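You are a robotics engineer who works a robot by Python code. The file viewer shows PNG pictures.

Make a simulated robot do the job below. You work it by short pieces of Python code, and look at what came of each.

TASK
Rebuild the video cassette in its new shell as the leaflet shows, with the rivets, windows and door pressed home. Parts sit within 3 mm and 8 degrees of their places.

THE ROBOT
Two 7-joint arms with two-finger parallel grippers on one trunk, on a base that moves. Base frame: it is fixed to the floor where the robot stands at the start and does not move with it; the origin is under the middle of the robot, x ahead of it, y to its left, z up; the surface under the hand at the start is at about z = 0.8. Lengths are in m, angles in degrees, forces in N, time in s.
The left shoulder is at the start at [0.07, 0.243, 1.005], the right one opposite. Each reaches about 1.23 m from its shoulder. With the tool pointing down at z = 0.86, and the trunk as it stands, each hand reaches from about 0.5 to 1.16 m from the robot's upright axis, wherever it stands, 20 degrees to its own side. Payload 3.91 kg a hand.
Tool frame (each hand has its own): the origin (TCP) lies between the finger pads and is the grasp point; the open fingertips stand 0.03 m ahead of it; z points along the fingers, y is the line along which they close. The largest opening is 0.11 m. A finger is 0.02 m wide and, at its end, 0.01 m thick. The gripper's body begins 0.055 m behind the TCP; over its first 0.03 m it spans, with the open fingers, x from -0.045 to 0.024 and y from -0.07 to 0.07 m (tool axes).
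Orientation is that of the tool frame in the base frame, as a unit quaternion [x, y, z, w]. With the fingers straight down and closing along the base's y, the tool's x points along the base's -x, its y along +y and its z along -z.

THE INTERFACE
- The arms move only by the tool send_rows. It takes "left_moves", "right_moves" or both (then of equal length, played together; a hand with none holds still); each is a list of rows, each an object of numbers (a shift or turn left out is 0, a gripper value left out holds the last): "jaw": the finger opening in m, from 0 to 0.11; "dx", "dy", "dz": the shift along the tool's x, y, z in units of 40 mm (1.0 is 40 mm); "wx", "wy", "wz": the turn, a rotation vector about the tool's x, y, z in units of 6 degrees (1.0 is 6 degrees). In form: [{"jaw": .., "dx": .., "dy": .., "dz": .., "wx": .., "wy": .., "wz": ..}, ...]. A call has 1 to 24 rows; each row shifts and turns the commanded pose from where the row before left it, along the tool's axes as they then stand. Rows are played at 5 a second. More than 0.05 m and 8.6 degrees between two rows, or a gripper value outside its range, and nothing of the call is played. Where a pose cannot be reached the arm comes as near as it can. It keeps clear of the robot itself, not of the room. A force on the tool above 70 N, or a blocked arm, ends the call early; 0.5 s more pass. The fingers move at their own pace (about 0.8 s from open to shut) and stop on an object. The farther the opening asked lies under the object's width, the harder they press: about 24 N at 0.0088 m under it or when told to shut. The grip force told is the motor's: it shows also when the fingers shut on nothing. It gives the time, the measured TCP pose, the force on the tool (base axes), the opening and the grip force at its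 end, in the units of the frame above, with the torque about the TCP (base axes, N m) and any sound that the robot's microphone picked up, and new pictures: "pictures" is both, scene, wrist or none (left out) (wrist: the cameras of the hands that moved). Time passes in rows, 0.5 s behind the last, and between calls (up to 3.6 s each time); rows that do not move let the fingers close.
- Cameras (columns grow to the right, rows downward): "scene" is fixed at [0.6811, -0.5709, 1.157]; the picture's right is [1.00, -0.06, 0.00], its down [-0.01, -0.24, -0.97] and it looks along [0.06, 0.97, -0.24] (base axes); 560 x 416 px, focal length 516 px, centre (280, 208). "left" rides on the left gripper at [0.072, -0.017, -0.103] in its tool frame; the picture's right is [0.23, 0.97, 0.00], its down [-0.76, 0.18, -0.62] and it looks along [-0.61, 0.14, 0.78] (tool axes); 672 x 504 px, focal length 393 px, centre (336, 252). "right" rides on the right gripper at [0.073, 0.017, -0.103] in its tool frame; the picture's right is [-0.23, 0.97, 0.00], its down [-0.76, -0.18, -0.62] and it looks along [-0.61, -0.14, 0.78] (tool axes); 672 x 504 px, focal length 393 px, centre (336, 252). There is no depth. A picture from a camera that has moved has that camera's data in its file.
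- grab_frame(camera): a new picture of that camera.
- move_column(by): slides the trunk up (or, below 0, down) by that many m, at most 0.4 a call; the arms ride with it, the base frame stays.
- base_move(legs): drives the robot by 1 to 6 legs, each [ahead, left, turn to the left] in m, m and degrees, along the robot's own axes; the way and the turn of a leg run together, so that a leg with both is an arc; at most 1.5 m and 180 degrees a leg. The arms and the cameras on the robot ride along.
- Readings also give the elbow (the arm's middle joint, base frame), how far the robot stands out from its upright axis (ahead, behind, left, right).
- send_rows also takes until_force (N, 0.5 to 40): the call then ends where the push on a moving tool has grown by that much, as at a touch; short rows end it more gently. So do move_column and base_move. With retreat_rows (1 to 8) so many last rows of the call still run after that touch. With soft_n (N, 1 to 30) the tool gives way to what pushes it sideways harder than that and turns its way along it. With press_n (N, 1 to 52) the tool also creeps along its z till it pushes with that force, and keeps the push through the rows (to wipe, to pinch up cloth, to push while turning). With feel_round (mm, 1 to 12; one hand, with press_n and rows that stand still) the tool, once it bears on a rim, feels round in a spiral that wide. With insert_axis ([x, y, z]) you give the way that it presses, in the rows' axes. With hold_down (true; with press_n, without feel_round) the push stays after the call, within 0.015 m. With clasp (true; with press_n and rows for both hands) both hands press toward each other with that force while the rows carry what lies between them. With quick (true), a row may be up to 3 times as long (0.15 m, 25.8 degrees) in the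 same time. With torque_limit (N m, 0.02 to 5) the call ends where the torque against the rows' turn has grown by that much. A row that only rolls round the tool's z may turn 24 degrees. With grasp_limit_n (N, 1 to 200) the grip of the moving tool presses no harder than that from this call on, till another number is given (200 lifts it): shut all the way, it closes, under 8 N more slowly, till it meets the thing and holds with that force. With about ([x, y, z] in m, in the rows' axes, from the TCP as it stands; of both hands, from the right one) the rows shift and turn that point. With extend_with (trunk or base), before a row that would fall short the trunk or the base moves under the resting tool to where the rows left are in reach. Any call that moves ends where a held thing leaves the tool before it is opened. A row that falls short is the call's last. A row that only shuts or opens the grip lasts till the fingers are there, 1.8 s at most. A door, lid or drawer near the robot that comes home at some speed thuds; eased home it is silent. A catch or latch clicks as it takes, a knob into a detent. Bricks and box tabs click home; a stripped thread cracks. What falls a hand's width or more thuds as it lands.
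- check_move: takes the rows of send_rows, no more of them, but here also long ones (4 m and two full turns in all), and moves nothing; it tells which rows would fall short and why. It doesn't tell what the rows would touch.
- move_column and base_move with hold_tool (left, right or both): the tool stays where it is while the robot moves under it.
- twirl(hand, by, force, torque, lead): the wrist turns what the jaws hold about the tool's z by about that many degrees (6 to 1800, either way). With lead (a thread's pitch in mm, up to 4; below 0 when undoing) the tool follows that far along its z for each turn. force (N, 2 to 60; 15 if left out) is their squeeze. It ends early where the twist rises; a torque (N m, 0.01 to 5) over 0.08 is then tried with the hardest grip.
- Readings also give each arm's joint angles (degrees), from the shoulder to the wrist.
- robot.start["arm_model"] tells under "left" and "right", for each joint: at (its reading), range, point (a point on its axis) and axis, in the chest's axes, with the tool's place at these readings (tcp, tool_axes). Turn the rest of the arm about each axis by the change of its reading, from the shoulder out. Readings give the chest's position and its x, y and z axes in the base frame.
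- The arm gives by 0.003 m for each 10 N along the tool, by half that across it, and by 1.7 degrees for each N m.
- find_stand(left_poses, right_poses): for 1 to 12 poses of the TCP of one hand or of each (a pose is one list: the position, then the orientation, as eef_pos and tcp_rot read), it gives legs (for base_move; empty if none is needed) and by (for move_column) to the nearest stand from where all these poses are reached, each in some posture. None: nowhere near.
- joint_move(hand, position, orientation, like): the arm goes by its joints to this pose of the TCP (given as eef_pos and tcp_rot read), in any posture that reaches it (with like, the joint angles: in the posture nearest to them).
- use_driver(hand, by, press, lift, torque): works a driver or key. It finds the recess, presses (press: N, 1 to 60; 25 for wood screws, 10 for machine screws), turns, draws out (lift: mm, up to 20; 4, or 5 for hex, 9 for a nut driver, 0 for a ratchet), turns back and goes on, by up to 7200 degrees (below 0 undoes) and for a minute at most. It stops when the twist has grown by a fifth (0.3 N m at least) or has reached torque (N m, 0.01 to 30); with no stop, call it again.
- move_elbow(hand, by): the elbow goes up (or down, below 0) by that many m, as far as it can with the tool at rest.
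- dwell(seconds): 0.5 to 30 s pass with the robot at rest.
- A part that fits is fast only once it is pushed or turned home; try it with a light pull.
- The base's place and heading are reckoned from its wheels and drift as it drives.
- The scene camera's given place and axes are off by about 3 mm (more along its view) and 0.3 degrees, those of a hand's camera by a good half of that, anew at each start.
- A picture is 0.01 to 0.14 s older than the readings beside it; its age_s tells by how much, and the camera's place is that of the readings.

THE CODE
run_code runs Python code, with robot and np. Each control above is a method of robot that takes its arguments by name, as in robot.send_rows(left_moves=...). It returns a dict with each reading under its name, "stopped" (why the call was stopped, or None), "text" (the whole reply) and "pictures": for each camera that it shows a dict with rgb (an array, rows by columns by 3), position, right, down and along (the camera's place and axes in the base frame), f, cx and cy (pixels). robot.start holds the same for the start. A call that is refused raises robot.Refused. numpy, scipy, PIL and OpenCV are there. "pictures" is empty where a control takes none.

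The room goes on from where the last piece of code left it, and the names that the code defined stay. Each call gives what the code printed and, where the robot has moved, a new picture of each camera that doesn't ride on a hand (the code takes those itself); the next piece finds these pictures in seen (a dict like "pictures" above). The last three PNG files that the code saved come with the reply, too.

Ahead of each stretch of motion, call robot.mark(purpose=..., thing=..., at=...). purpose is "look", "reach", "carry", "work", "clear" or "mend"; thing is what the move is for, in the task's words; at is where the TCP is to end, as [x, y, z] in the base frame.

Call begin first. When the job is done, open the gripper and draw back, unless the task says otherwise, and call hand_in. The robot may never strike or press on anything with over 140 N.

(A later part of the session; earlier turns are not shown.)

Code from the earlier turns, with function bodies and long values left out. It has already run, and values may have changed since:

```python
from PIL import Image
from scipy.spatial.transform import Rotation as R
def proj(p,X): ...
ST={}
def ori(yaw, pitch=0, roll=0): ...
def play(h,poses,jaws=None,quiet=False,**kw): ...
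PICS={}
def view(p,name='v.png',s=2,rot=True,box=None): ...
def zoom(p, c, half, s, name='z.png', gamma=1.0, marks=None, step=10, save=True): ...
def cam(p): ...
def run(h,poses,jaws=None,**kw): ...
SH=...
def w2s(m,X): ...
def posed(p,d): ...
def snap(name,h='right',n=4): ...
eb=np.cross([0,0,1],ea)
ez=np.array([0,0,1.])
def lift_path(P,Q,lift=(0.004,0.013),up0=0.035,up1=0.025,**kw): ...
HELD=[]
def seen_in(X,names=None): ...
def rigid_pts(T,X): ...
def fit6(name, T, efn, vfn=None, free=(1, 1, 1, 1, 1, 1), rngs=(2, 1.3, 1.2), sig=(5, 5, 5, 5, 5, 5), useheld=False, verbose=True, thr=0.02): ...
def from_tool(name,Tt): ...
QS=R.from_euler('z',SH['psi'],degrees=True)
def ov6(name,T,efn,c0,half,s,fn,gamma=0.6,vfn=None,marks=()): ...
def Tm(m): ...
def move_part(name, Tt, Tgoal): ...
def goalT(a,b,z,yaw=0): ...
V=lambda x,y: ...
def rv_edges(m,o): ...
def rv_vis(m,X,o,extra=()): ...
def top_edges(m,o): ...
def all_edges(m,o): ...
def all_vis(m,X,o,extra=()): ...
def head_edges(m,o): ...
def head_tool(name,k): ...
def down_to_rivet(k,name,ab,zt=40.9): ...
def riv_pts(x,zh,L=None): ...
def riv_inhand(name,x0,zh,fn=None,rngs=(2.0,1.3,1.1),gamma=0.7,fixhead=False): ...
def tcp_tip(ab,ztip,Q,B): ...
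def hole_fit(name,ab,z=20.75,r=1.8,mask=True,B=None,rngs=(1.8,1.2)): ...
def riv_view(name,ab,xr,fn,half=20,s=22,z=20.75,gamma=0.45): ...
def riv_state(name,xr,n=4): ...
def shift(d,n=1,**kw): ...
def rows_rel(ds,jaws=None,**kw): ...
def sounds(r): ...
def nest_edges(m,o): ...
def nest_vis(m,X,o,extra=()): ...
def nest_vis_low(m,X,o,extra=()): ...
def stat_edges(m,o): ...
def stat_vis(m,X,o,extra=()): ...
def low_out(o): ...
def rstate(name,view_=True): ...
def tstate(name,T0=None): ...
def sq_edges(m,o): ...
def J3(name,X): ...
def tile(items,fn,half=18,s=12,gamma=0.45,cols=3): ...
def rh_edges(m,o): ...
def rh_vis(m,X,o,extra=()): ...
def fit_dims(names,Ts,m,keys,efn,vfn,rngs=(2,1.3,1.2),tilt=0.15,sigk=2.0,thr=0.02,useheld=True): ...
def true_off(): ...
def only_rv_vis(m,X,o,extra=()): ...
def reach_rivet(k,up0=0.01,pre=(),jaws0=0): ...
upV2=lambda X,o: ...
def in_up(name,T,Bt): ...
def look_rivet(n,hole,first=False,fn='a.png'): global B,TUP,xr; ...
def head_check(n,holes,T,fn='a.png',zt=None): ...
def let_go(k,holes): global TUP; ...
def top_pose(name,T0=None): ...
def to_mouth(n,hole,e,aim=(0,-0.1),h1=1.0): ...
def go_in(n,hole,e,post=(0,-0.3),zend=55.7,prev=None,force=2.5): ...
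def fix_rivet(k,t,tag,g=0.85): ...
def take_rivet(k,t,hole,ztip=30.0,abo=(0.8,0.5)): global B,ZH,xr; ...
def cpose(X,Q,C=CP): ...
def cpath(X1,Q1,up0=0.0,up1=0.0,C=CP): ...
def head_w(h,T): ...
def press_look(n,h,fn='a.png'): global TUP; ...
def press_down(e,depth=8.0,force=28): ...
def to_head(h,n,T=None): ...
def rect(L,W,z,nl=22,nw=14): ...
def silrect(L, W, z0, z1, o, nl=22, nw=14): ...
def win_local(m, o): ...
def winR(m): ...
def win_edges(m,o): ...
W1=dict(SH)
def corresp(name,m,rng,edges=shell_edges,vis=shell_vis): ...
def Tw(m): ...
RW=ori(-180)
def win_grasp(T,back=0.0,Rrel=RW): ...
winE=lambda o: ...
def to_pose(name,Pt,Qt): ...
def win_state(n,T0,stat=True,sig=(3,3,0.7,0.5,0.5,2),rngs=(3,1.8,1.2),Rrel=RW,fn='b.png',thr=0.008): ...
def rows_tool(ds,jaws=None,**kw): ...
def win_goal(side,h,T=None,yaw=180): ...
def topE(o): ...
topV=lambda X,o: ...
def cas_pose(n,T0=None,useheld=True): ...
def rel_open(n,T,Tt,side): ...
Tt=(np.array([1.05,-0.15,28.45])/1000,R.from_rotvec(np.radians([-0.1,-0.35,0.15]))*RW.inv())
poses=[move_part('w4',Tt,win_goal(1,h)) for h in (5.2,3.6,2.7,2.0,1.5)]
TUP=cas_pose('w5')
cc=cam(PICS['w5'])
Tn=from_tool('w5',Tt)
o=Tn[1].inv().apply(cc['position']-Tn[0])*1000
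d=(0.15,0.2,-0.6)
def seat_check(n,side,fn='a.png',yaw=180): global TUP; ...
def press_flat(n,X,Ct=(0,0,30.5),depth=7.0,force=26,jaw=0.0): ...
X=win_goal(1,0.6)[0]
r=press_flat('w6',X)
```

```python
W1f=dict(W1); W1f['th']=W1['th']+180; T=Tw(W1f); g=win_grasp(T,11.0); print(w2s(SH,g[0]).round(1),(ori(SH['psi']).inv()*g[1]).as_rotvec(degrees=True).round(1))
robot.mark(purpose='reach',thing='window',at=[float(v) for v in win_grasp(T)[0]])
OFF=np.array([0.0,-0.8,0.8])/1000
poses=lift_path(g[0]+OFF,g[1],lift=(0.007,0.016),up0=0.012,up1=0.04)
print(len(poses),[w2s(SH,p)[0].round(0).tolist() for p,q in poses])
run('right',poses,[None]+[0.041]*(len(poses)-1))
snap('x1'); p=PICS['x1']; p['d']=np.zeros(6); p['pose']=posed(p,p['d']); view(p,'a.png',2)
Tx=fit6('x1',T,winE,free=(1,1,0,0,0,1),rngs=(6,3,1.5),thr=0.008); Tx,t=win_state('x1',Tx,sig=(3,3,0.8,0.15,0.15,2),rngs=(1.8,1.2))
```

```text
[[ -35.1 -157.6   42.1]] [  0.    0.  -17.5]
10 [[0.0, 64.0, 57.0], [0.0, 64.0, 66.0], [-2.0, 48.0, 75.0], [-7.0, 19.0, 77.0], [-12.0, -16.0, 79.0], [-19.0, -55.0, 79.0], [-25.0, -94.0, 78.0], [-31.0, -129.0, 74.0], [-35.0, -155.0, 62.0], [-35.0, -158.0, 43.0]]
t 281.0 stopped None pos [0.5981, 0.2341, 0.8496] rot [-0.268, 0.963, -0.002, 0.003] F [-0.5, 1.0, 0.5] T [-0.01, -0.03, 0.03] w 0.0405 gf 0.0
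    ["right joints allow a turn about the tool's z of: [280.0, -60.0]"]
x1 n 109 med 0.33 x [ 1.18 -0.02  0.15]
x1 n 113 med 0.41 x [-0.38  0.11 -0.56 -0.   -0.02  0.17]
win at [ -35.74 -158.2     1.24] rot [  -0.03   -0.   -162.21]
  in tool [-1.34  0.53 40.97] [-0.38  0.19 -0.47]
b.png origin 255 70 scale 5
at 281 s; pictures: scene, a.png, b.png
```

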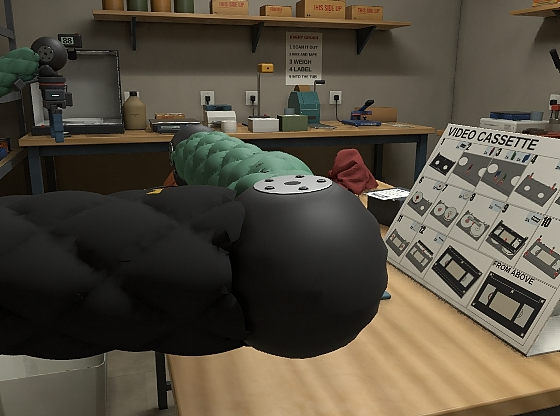

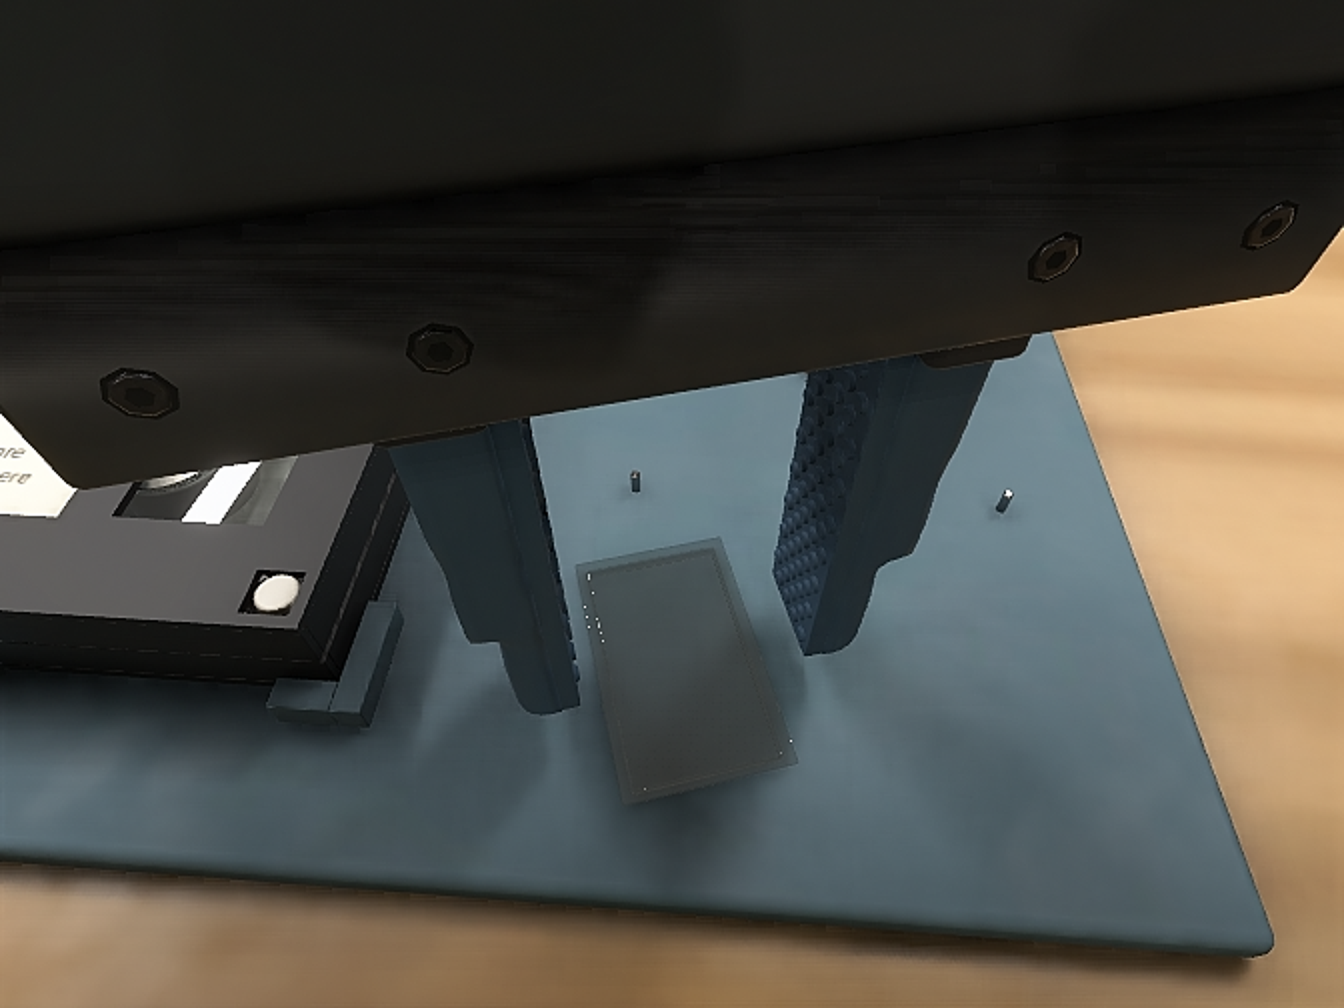

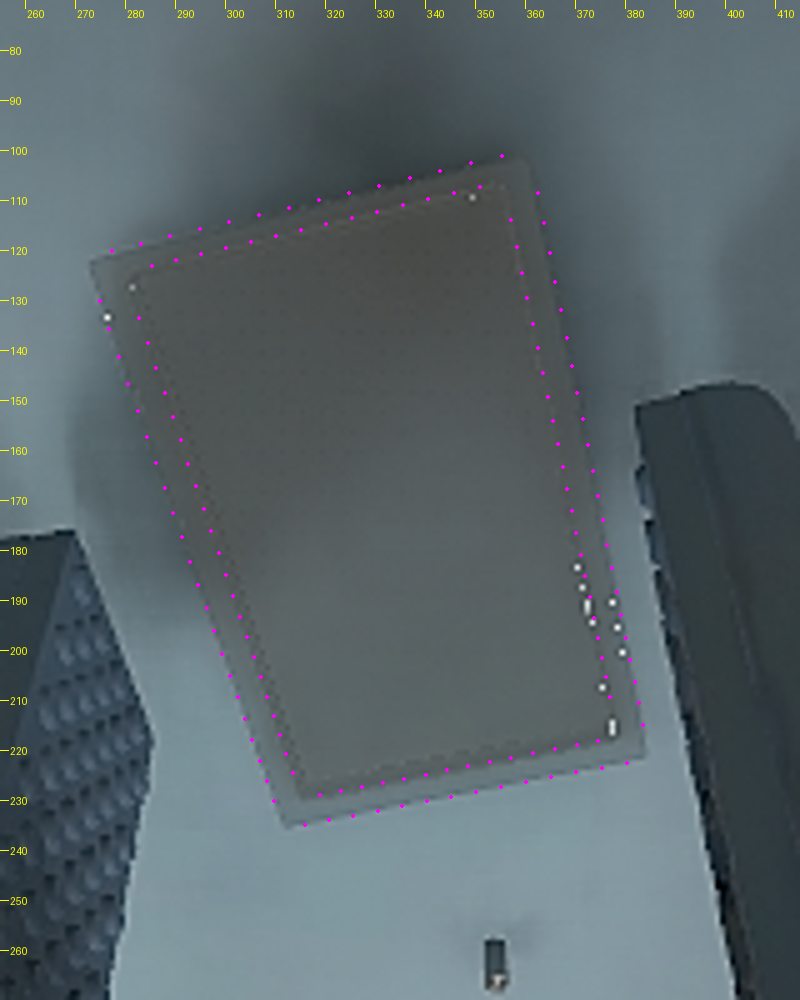

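```python
poses=[to_pose('x1',*win_grasp(Tx,b)) for b in (7,3.5,1.6,0.5,-0.4,-1.2,-2.0)]
r=play('right',poses,[0.038]*7,until_force=1.8)
snap('x2'); p=PICS['x2']; p['d']=np.zeros(6); p['pose']=posed(p,p['d'])
Tx2=fit6('x2',Tx,winE,free=(1,1,0,0,0,1),rngs=(4,2.5,1.5),thr=0.008,verbose=False); Tx2,t=win_state('x2',Tx2,sig=(3,3,0.8,0.15,0.15,2),rngs=(1.8,1.2))
```

```text
t 282.9 stopped stopped in row 7 (right hand): the force on the tool changed by as much as was asked; the commanded pose now lies on the row's line, as far along as the tool got pos [0.6008, 0.2376, 0.8371] rot [-0.272, 0.962, 0.002, 0.0] F [0.0, -0.3, 0.9] T [-0.04, 0.02, -0.01] w 0.0375 gf 0.0
    ["right joints allow a turn about the tool's z of: [280.0, -60.0]", "stopped in row 7 (right hand): the force on the tool changed by as much as was asked; the commanded pose now lies on the row's line, as far along as the tool got"]
x2 n 103 med 0.47 x [-0.13  0.04 -0.5  -0.   -0.02  0.2 ]
win at [ -35.48 -157.97    0.74] rot [  -0.06   -0.   -162.47]
  in tool [ 2.12 -1.81 29.98] [0.16 0.02 0.36]
b.png origin 255 70 scale 5
at 283 s; pictures: scene, b.png
```

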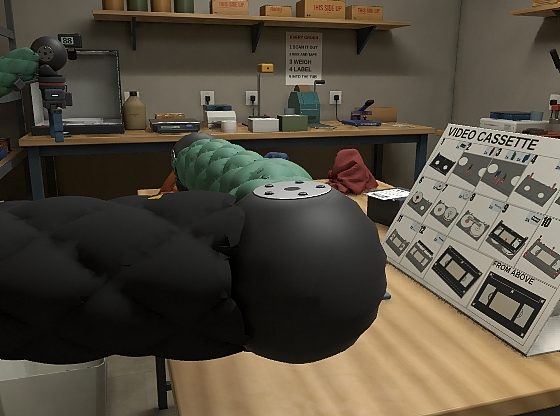

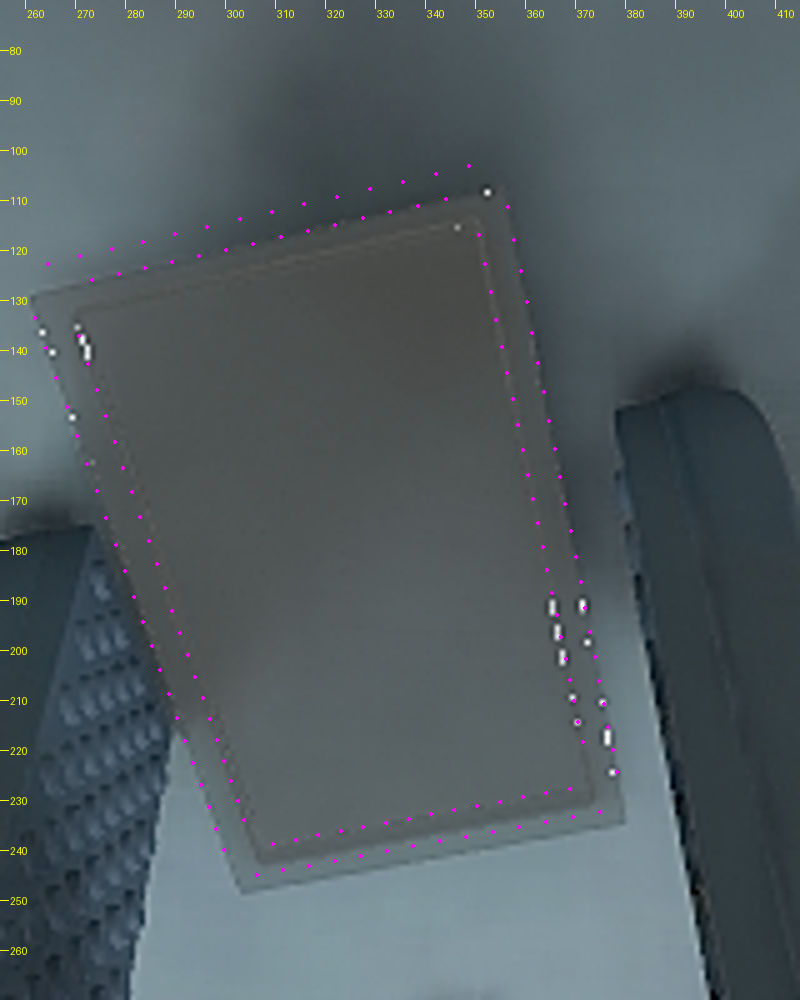

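```python
d=(0,-0.8,-0.2); r=rows_tool([d,d],[None,0.02],grasp_limit_n=10)
snap('x3'); p=PICS['x3']; p['d']=np.zeros(6); p['pose']=posed(p,p['d'])
Tt=(np.array([0.0,-0.15,28.8])/1000,R.from_rotvec(np.radians([0,0,0.15]))*RW.inv())
Tx3=fit6('x3',from_tool('x3',Tt),winE,free=(1,1,0,0,0,0),rngs=(3,2,1.5),thr=0.008); Tx3,t=win_state('x3',Tx3,sig=(3,3,0.5,0.3,0.3,0.2),rngs=(1.5,1.2))
```

```text
t 283.9 stopped None pos [0.5997, 0.2371, 0.8377] rot [-0.272, 0.962, 0.0, -0.001] F [0.8, 0.2, 1.2] T [-0.08, -0.12, 0.0] w 0.0328 gf 9.4
    ["right joints allow a turn about the tool's z of: [280.0, -60.0]"]
x3 n 82 med 0.52 x [ 1.04 -0.23]
x3 n 82 med 0.44 x [-0.28  0.07 -0.31  0.03 -0.09 -0.02]
win at [ -35.61 -156.64    1.56] rot [  -0.4    -0.18 -162.34]
  in tool [ 0.75  0.01 29.11] [0.03 0.09 0.17]
b.png origin 255 70 scale 5
at 284 s; pictures: scene, b.png
```

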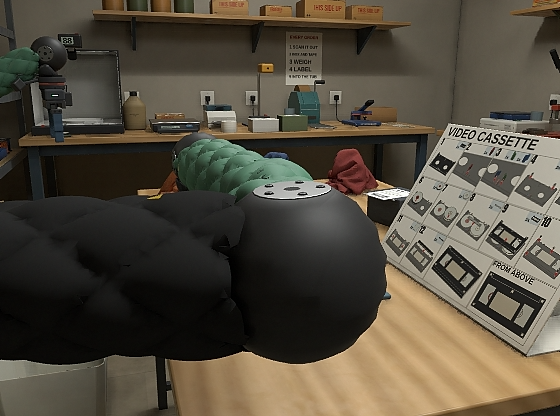

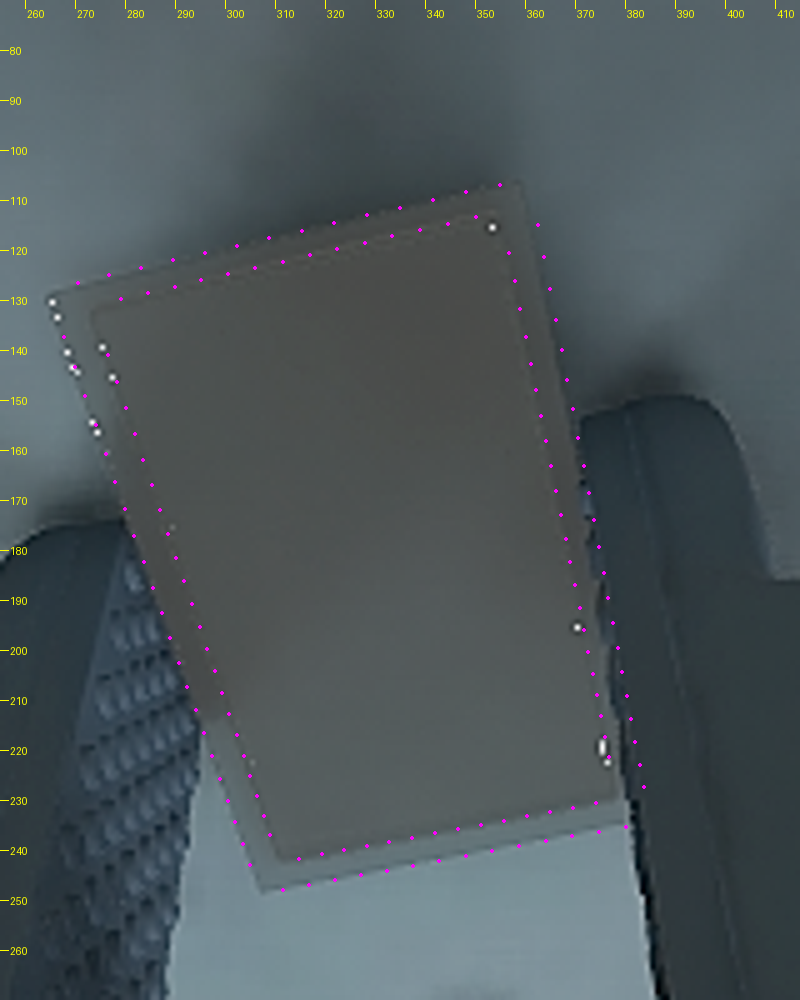

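```python
Tt=(np.array([0.7,-0.2,28.9])/1000,R.from_rotvec(np.radians([0,0,0.15]))*RW.inv())
TUP=goalT(0.2,1.4,12.8,0.25); G=win_goal(-1,8.0); Qg=G[1]*Tt[1].inv(); Pt=G[0]-Qg.apply(Tt[0])
robot.mark(purpose='carry',thing='window',at=[float(v) for v in Pt-ez*0.006])
HELD[:]=[((-27,-17.5,27),(28.5,17,31))]
poses=lift_path(Pt+np.array([0,0,0.0008]),Qg,lift=(0.004,0.016),up0=0.034,up1=0.012)
print(len(poses),[w2s(SH,p)[0].round(0).tolist() for p,q in poses]); run('right',poses)
def win_look(n,side):
    global TUP
    snap(n); TUP=cas_pose(n); c,rv=rel_open(n,TUP,Tt,side)
    cc=cam(PICS[n]); Tn=from_tool(n,Tt); o=Tn[1].inv().apply(cc['position']-Tn[0])*1000
    ov6(n,TUP,topE,(325,175),(70,85),6,'a.png',gamma=0.6,vfn=topV,marks=[(proj(cc,rigid_pts(Tn,winE(o)[0])),(0,255,0))]); return c,rv
c,rv=win_look('x4',-1)
```

```text
6 [[-33.0, -156.0, 34.0], [-33.0, -156.0, 46.0], [-31.0, -150.0, 69.0], [-18.0, -116.0, 76.0], [-5.0, -81.0, 74.0], [1.0, -63.0, 62.0]]
t 285.6 stopped None pos [0.613, 0.3363, 0.872] rot [-0.121, 0.993, -0.001, 0.002] F [0.2, 0.7, -0.1] T [0.0, 0.02, -0.01] w 0.0326 gf 9.4
    ["right joints allow a turn about the tool's z of: [260.0, -80.0]"]
x4 n 218 med 0.25 x [-0.24  0.18  0.44 -0.16  0.39 -0.04]
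  cassette at [-0.48  2.08 12.74] rot [-0.16  0.39 -0.14]
  window - seat [ 1.32 -0.55 10.49] rot [ 0.   -0.48  0.09]
a.png origin 255 90 scale 6
at 286 s; pictures: scene, a.png
```

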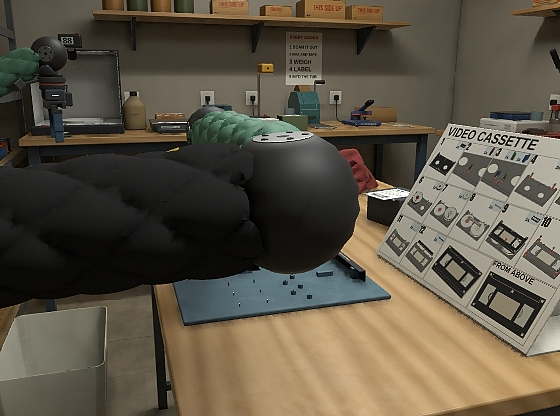

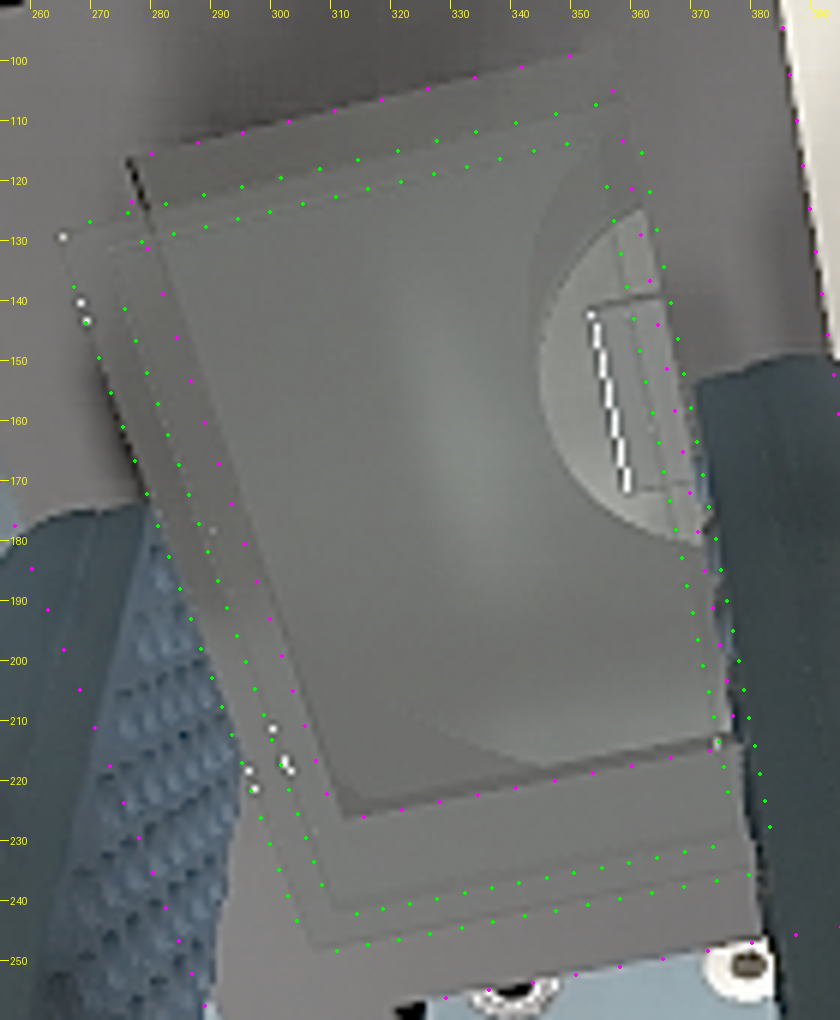

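```python
def wg(side,h,db=0.0):
    G=win_goal(side,h); return (G[0]+eb*db/1000,QS*R.from_euler('z',180+(QS.inv()*TUP[1]).as_rotvec(degrees=True)[2],degrees=True))
poses=[move_part('x4',Tt,wg(-1,h,0.4)) for h in (6.5,4.0,2.7,1.9,1.3)]
r=play('right',poses,until_force=2.0)
c,rv=win_look('x5',-1)
```

```text
t 287.3 stopped stopped in row 5 (right hand): the force on the tool changed by as much as was asked; the commanded pose now lies on the row's line, as far along as the tool got pos [0.6097, 0.3361, 0.8631] rot [-0.122, 0.993, 0.0, -0.002] F [0.2, 1.0, 2.3] T [-0.02, 0.0, 0.02] w 0.0326 gf 9.6
    ["right joints allow a turn about the tool's z of: [260.0, -80.0]", "stopped in row 5 (right hand): the force on the tool changed by as much as was asked; the commanded pose now lies on the row's line, as far along as the tool got"]
x5 n 204 med 0.26 x [-0.12 -0.06  0.14 -0.12  0.37 -0.  ]
  cassette at [-0.6   0.91 12.85] rot [-0.12  0.37 -0.06]
  window - seat [-1.69  0.93  1.47] rot [ 0.07 -0.02  0.12]
a.png origin 255 90 scale 6
at 287 s; pictures: scene, a.png
```

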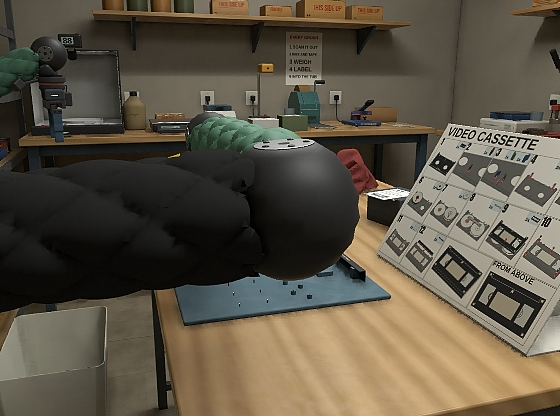

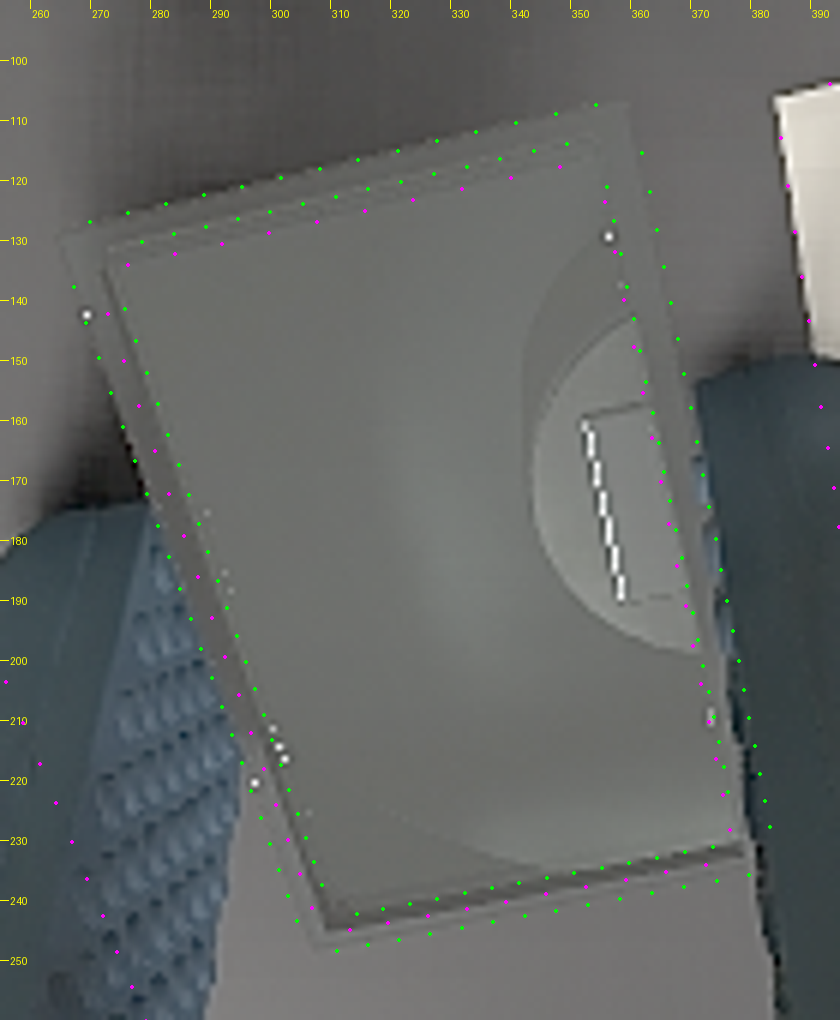

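```python
r=rows_rel([(0.8,-0.25,0.35),(1.55,-0.5,0.1)])
c,rv=win_look('x6',-1)
```

```text
t 287.9 stopped None pos [0.6124, 0.336, 0.8617] rot [-0.122, 0.993, 0.0, -0.002] F [-1.0, -0.2, -0.5] T [-0.01, -0.03, -0.01] w 0.0326 gf 9.6
    ["right joints allow a turn about the tool's z of: [260.0, -80.0]"]
x6 n 199 med 0.25 x [-0.11 -0.06  0.16 -0.07  0.37  0.02]
  cassette at [ 0.58  0.73 13.01] rot [-0.07  0.37 -0.01]
  window - seat [-0.56  0.76  1.82] rot [ 0.06 -0.01  0.1 ]
a.png origin 255 90 scale 6
at 288 s; pictures: scene, a.png
```

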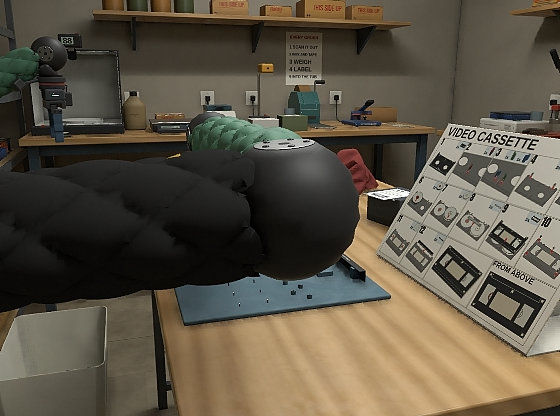

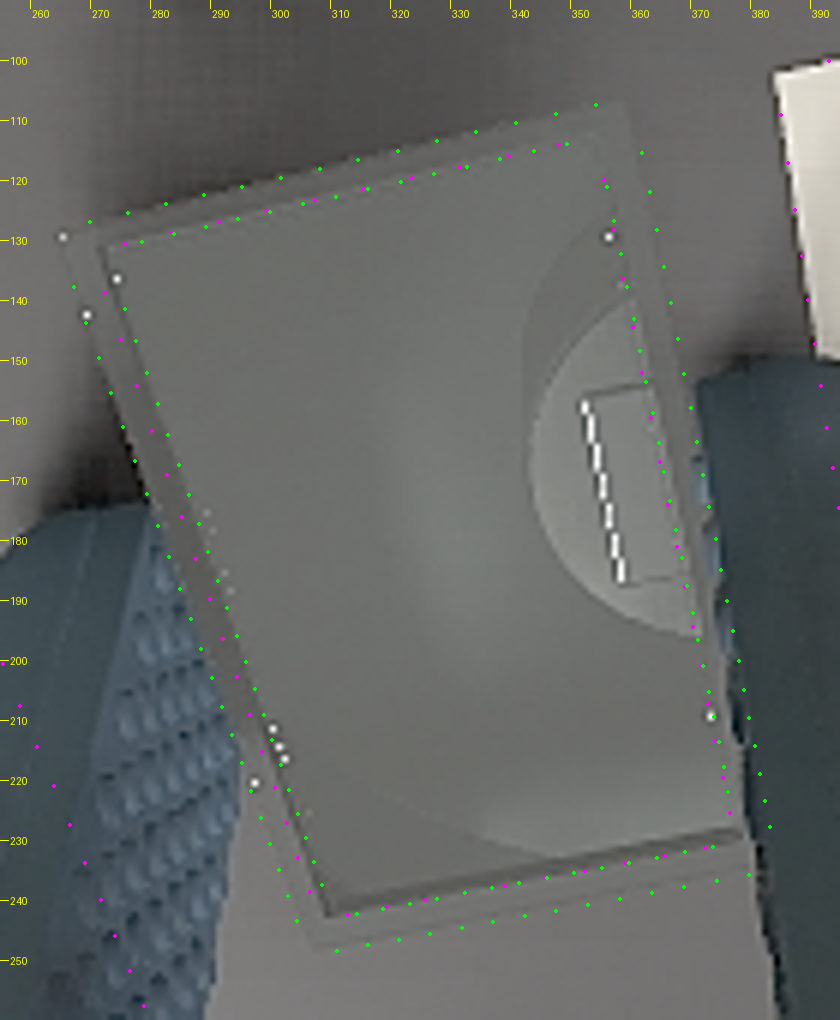

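```python
d=(0.5,-0.5,-0.25); r=rows_rel([d,d,(0.5,-0.5,5.0)],[None,0.039,None],grasp_limit_n=200); HELD[:]=[]; print(sounds(r))
Tq=seat_check('x7',-1)
```

```text
t 289.0 stopped None pos [0.6129, 0.3348, 0.867] rot [-0.122, 0.993, -0.001, -0.002] F [-0.4, 0.4, -0.4] T [-0.01, -0.05, 0.0] w 0.0394 gf 0.1
    ["right joints allow a turn about the tool's z of: [260.0, -80.0]"]
[]
x7 n 239 med 0.26 x [ 0.    0.05 -0.01 -0.27  0.05 -0.11]
  cassette at [-0.74  0.44 13.37] rot [-0.27  0.05 -0.36]
x7 n 135 med 0.34 x [0.08 0.4  0.17]
x7 n 137 med 0.29 x [-0.11  0.07 -0.45  0.6  -0.65 -0.21]
a.png origin 262 90 scale 6
at 289 s; pictures: scene, a.png
```

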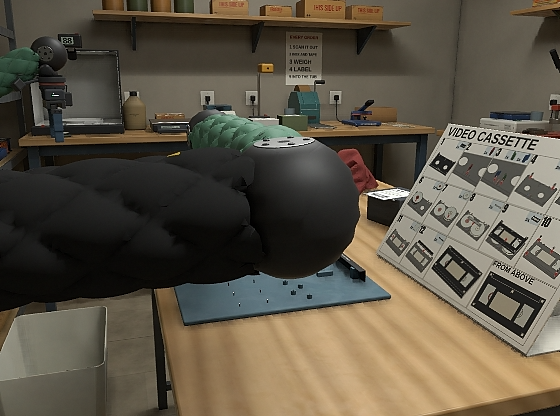

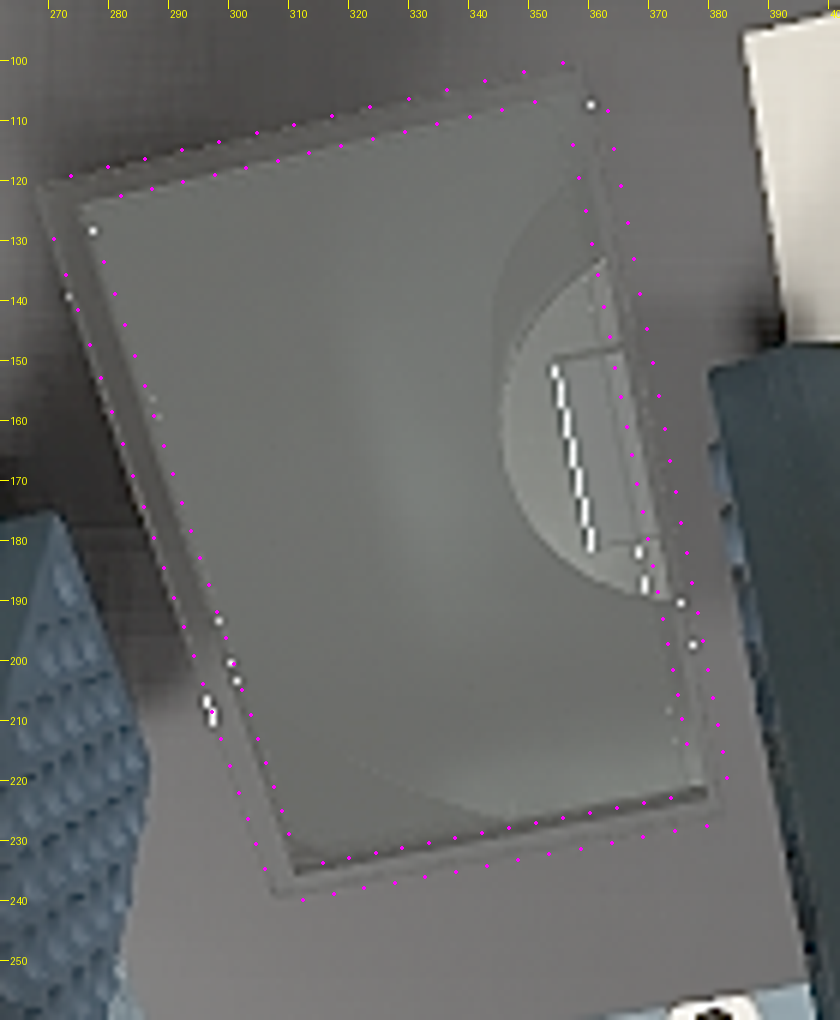

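```python
X=win_goal(-1,0.6)[0]; robot.mark(purpose='work',thing='window',at=[float(v) for v in X+ez*0.0305])
r=press_flat('x7',X)
if sounds(r):
    robot.mark(purpose='clear',thing='window',at=[float(v) for v in X+ez*0.04]); rows_rel([(0,0,7),(0,0,15)])
W=Image.new('RGB',(1344,1008))
W.paste(zoom(PICS['w1'],(515,125),(56,125),4,gamma=0.6,save=False).rotate(180),(0,0))
W.paste(zoom(PICS['r1_4'],(616,125),(56,125),4,gamma=0.6,save=False).rotate(180),(448,0))
W.paste(zoom(PICS['u1'],(28,40),(28,40),8,gamma=0.5,save=False).rotate(180),(896,0)); W.save('a.png')
view(PICS['r3_1'],'b.png',2)
```

```text
to go [-1.07  0.43 -3.28]
t 290.9 stopped None pos [0.6114, 0.3367, 0.8641] rot [-0.122, 0.993, 0.004, -0.001] F [-0.8, 1.7, 16.6] T [0.02, 0.01, -0.01] w 0.0 gf 17.5
    ["right joints allow a turn about the tool's z of: [260.0, -80.0]", 'heard: snap']
sounds ['heard: snap'] went [-1.5  1.9 -2.9]
t 291.7 stopped None pos [0.6132, 0.3363, 0.8718] rot [-0.121, 0.993, 0.001, -0.002] F [-0.4, 0.0, 0.1] T [-0.02, -0.03, -0.01] w 0.0 gf 17.9
    ["right joints allow a turn about the tool's z of: [260.0, -80.0]"]
at 292 s; pictures: scene, a.png, b.png
```

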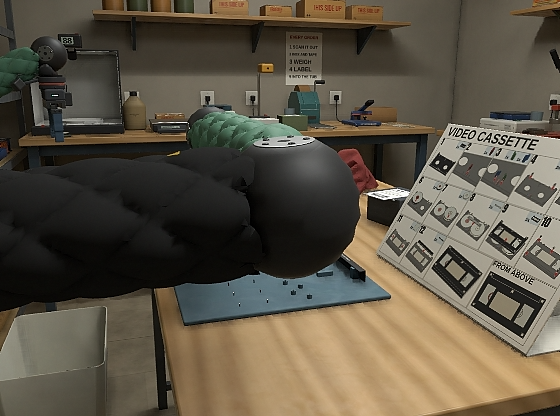

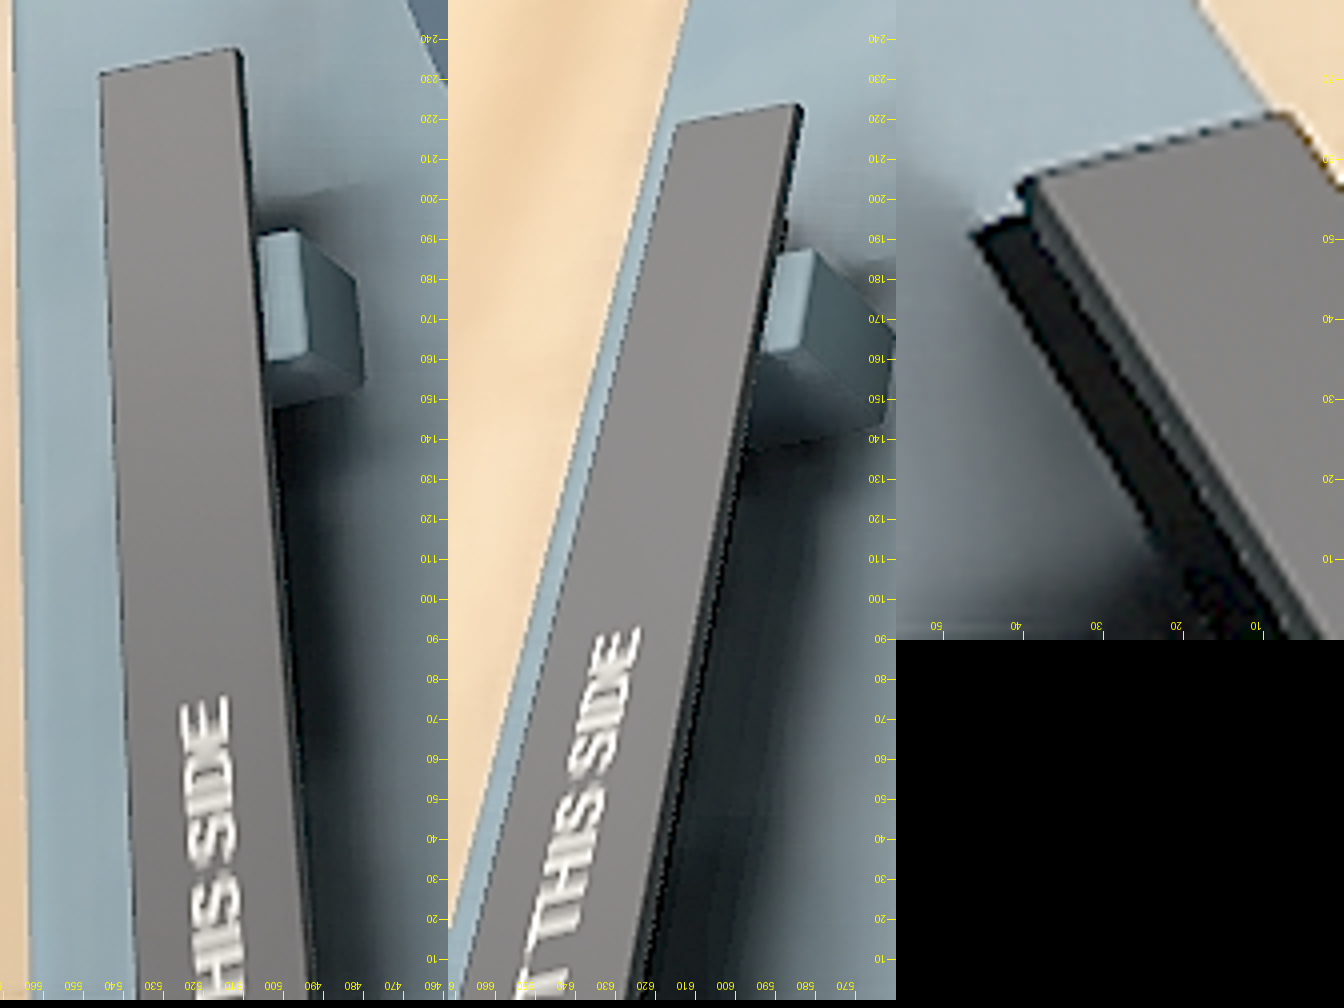

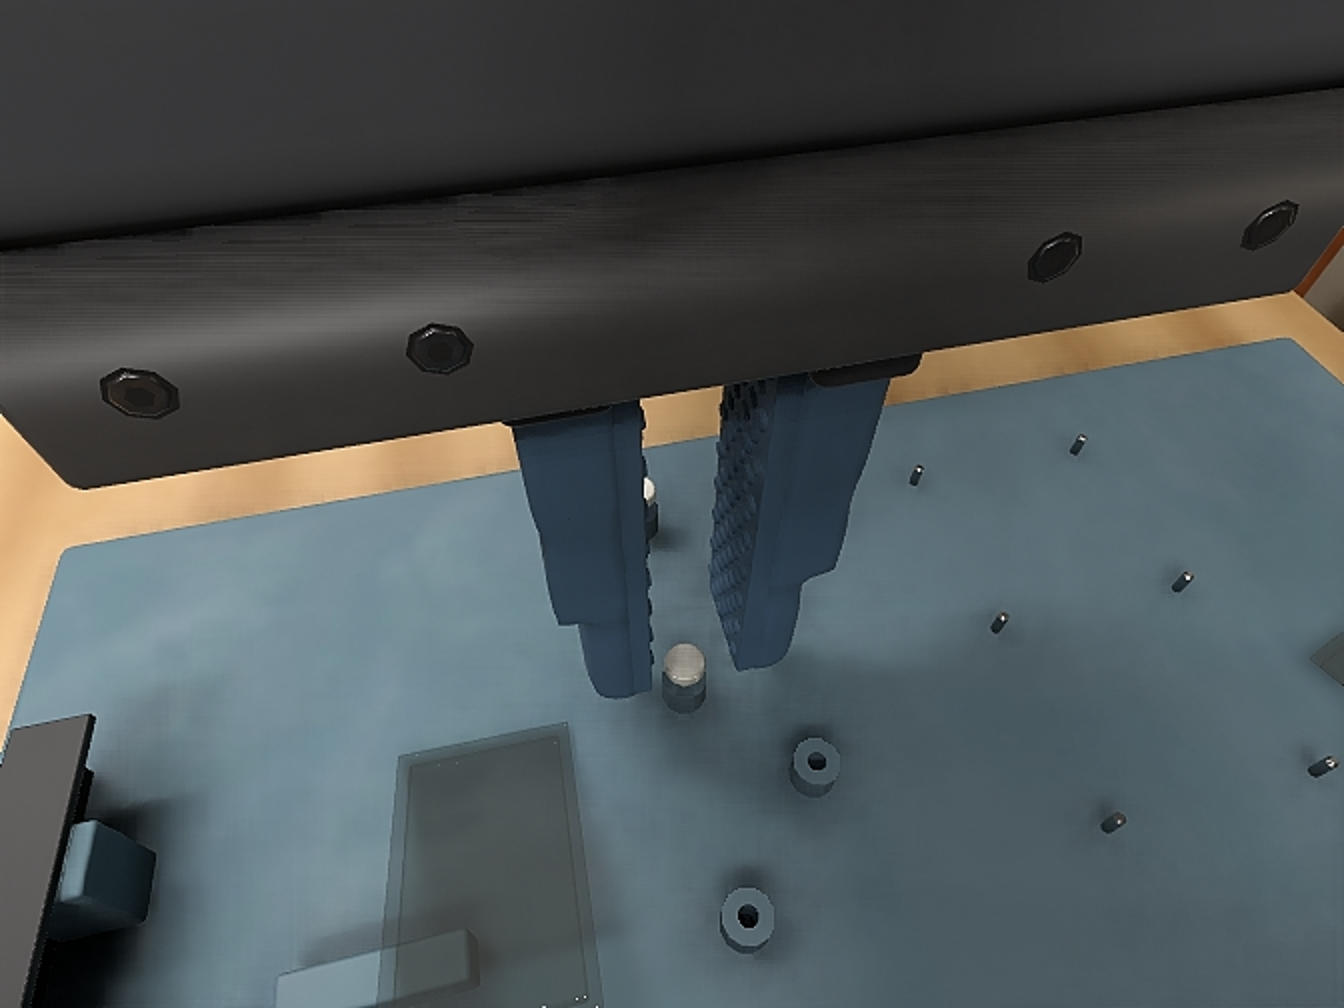

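```python
import inspect
import dis
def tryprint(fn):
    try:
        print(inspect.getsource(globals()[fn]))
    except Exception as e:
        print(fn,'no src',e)
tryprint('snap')
p=robot.grab_frame(camera='scene')
print(p.keys() if isinstance(p,dict) else type(p))
from PIL import Image
pp=p['pictures']['scene'] if 'pictures' in p else p
Image.fromarray(pp['rgb']).resize((1120,832),Image.LANCZOS).save('sc.png')
snap('d0')
view(PICS['d0'],'v.png')
print(PICS['d0'].keys())
```

```text
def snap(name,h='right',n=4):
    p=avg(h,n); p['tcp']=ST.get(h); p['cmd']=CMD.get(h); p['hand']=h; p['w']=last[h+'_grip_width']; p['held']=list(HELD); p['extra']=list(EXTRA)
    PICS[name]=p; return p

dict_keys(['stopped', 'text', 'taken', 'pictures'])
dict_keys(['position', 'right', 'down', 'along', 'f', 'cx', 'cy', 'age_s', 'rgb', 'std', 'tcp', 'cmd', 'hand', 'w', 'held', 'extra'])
at 292 s; pictures: sc.png, v.png
```

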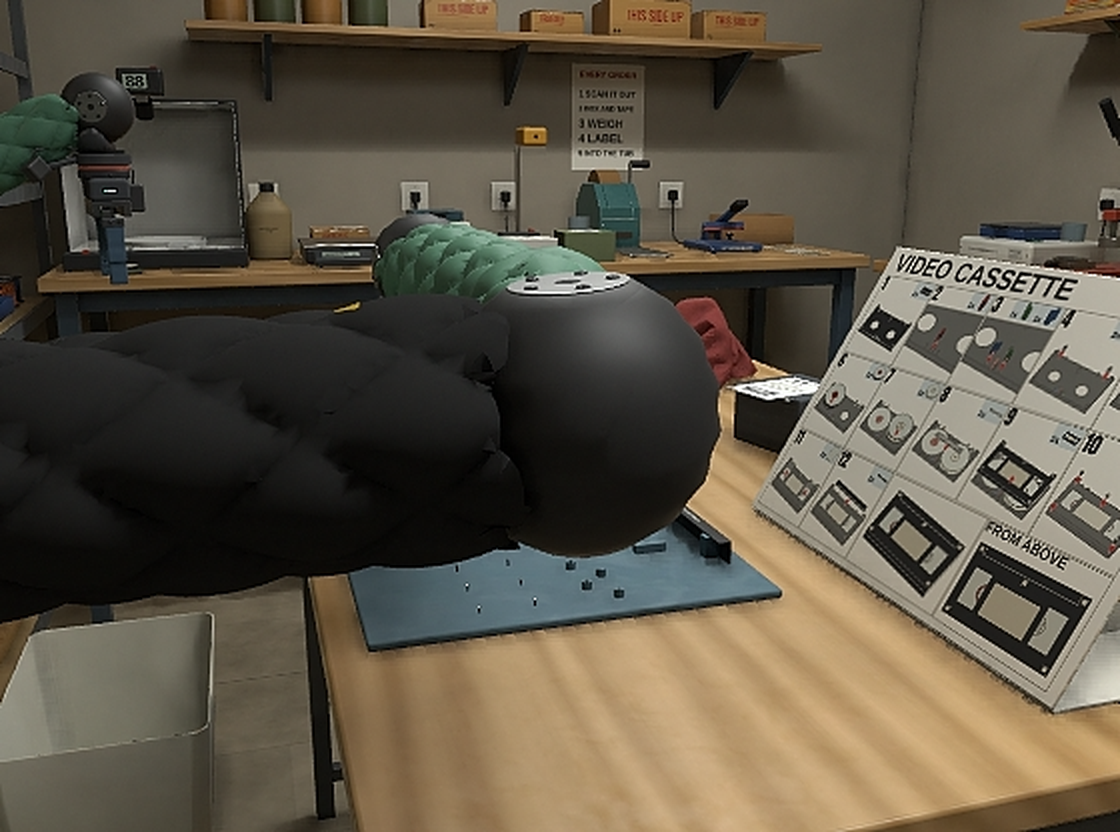

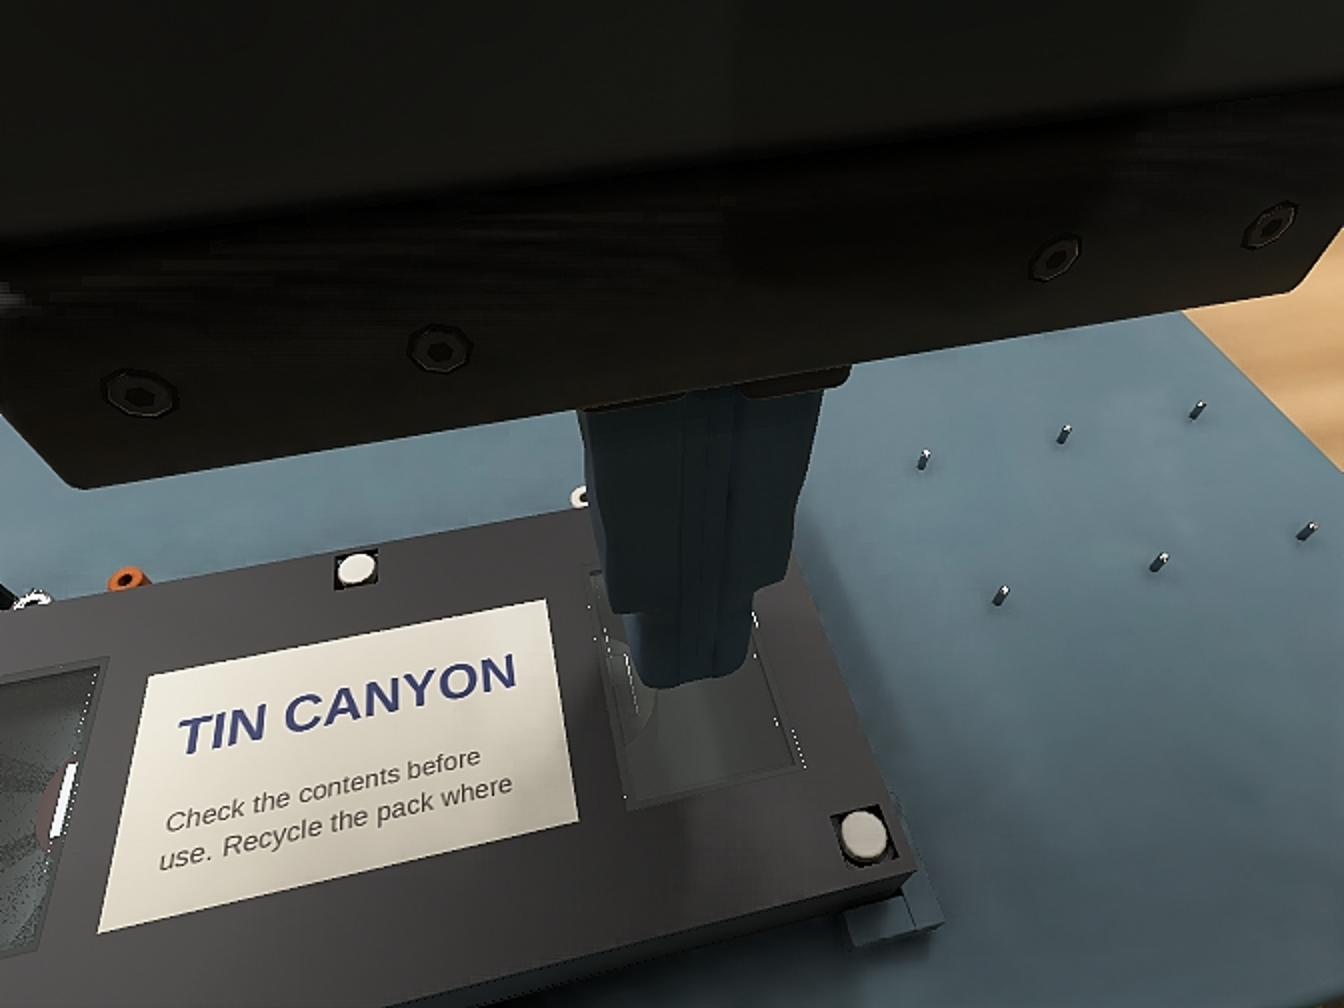

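```python
print('left end', seen_in(np.array([[238,-30,22.]])))
print('mid', seen_in(np.array([[236,-105,22.]])))
print('right end', seen_in(np.array([[235,-185,22.]])))
```

```text
left end [('u1', [[34.0, 95.0]], 186)]
mid []
right end [('r1_1', [[627.0, 219.0]], 191), ('r1_2', [[641.0, 222.0]], 185), ('r1_3', [[636.0, 221.0]], 185), ('r1_4', [[603.0, 195.0]], 203), ('r3_1', [[656.0, 102.0]], 171), ('w1', [[527.0, 199.0]], 161), ('w2', [[535.0, 214.0]], 151), ('w3', [[539.0, 214.0]], 149)]
at 292 s; pictures: none, as the robot has not moved
```

```python
tile([('w1',(540,215)),('r1_4',(610,200)),('r1_1',(620,225)),('r3_1',(620,110)),('u1',(50,70)),('w3',(545,225))],'t.png',half=50,s=5,gamma=0.5)
view(PICS['red1b'],'v.png')
view(PICS['sp1'],'v2.png')
```

```text
at 292 s; pictures: t.png, v.png, v2.png
```

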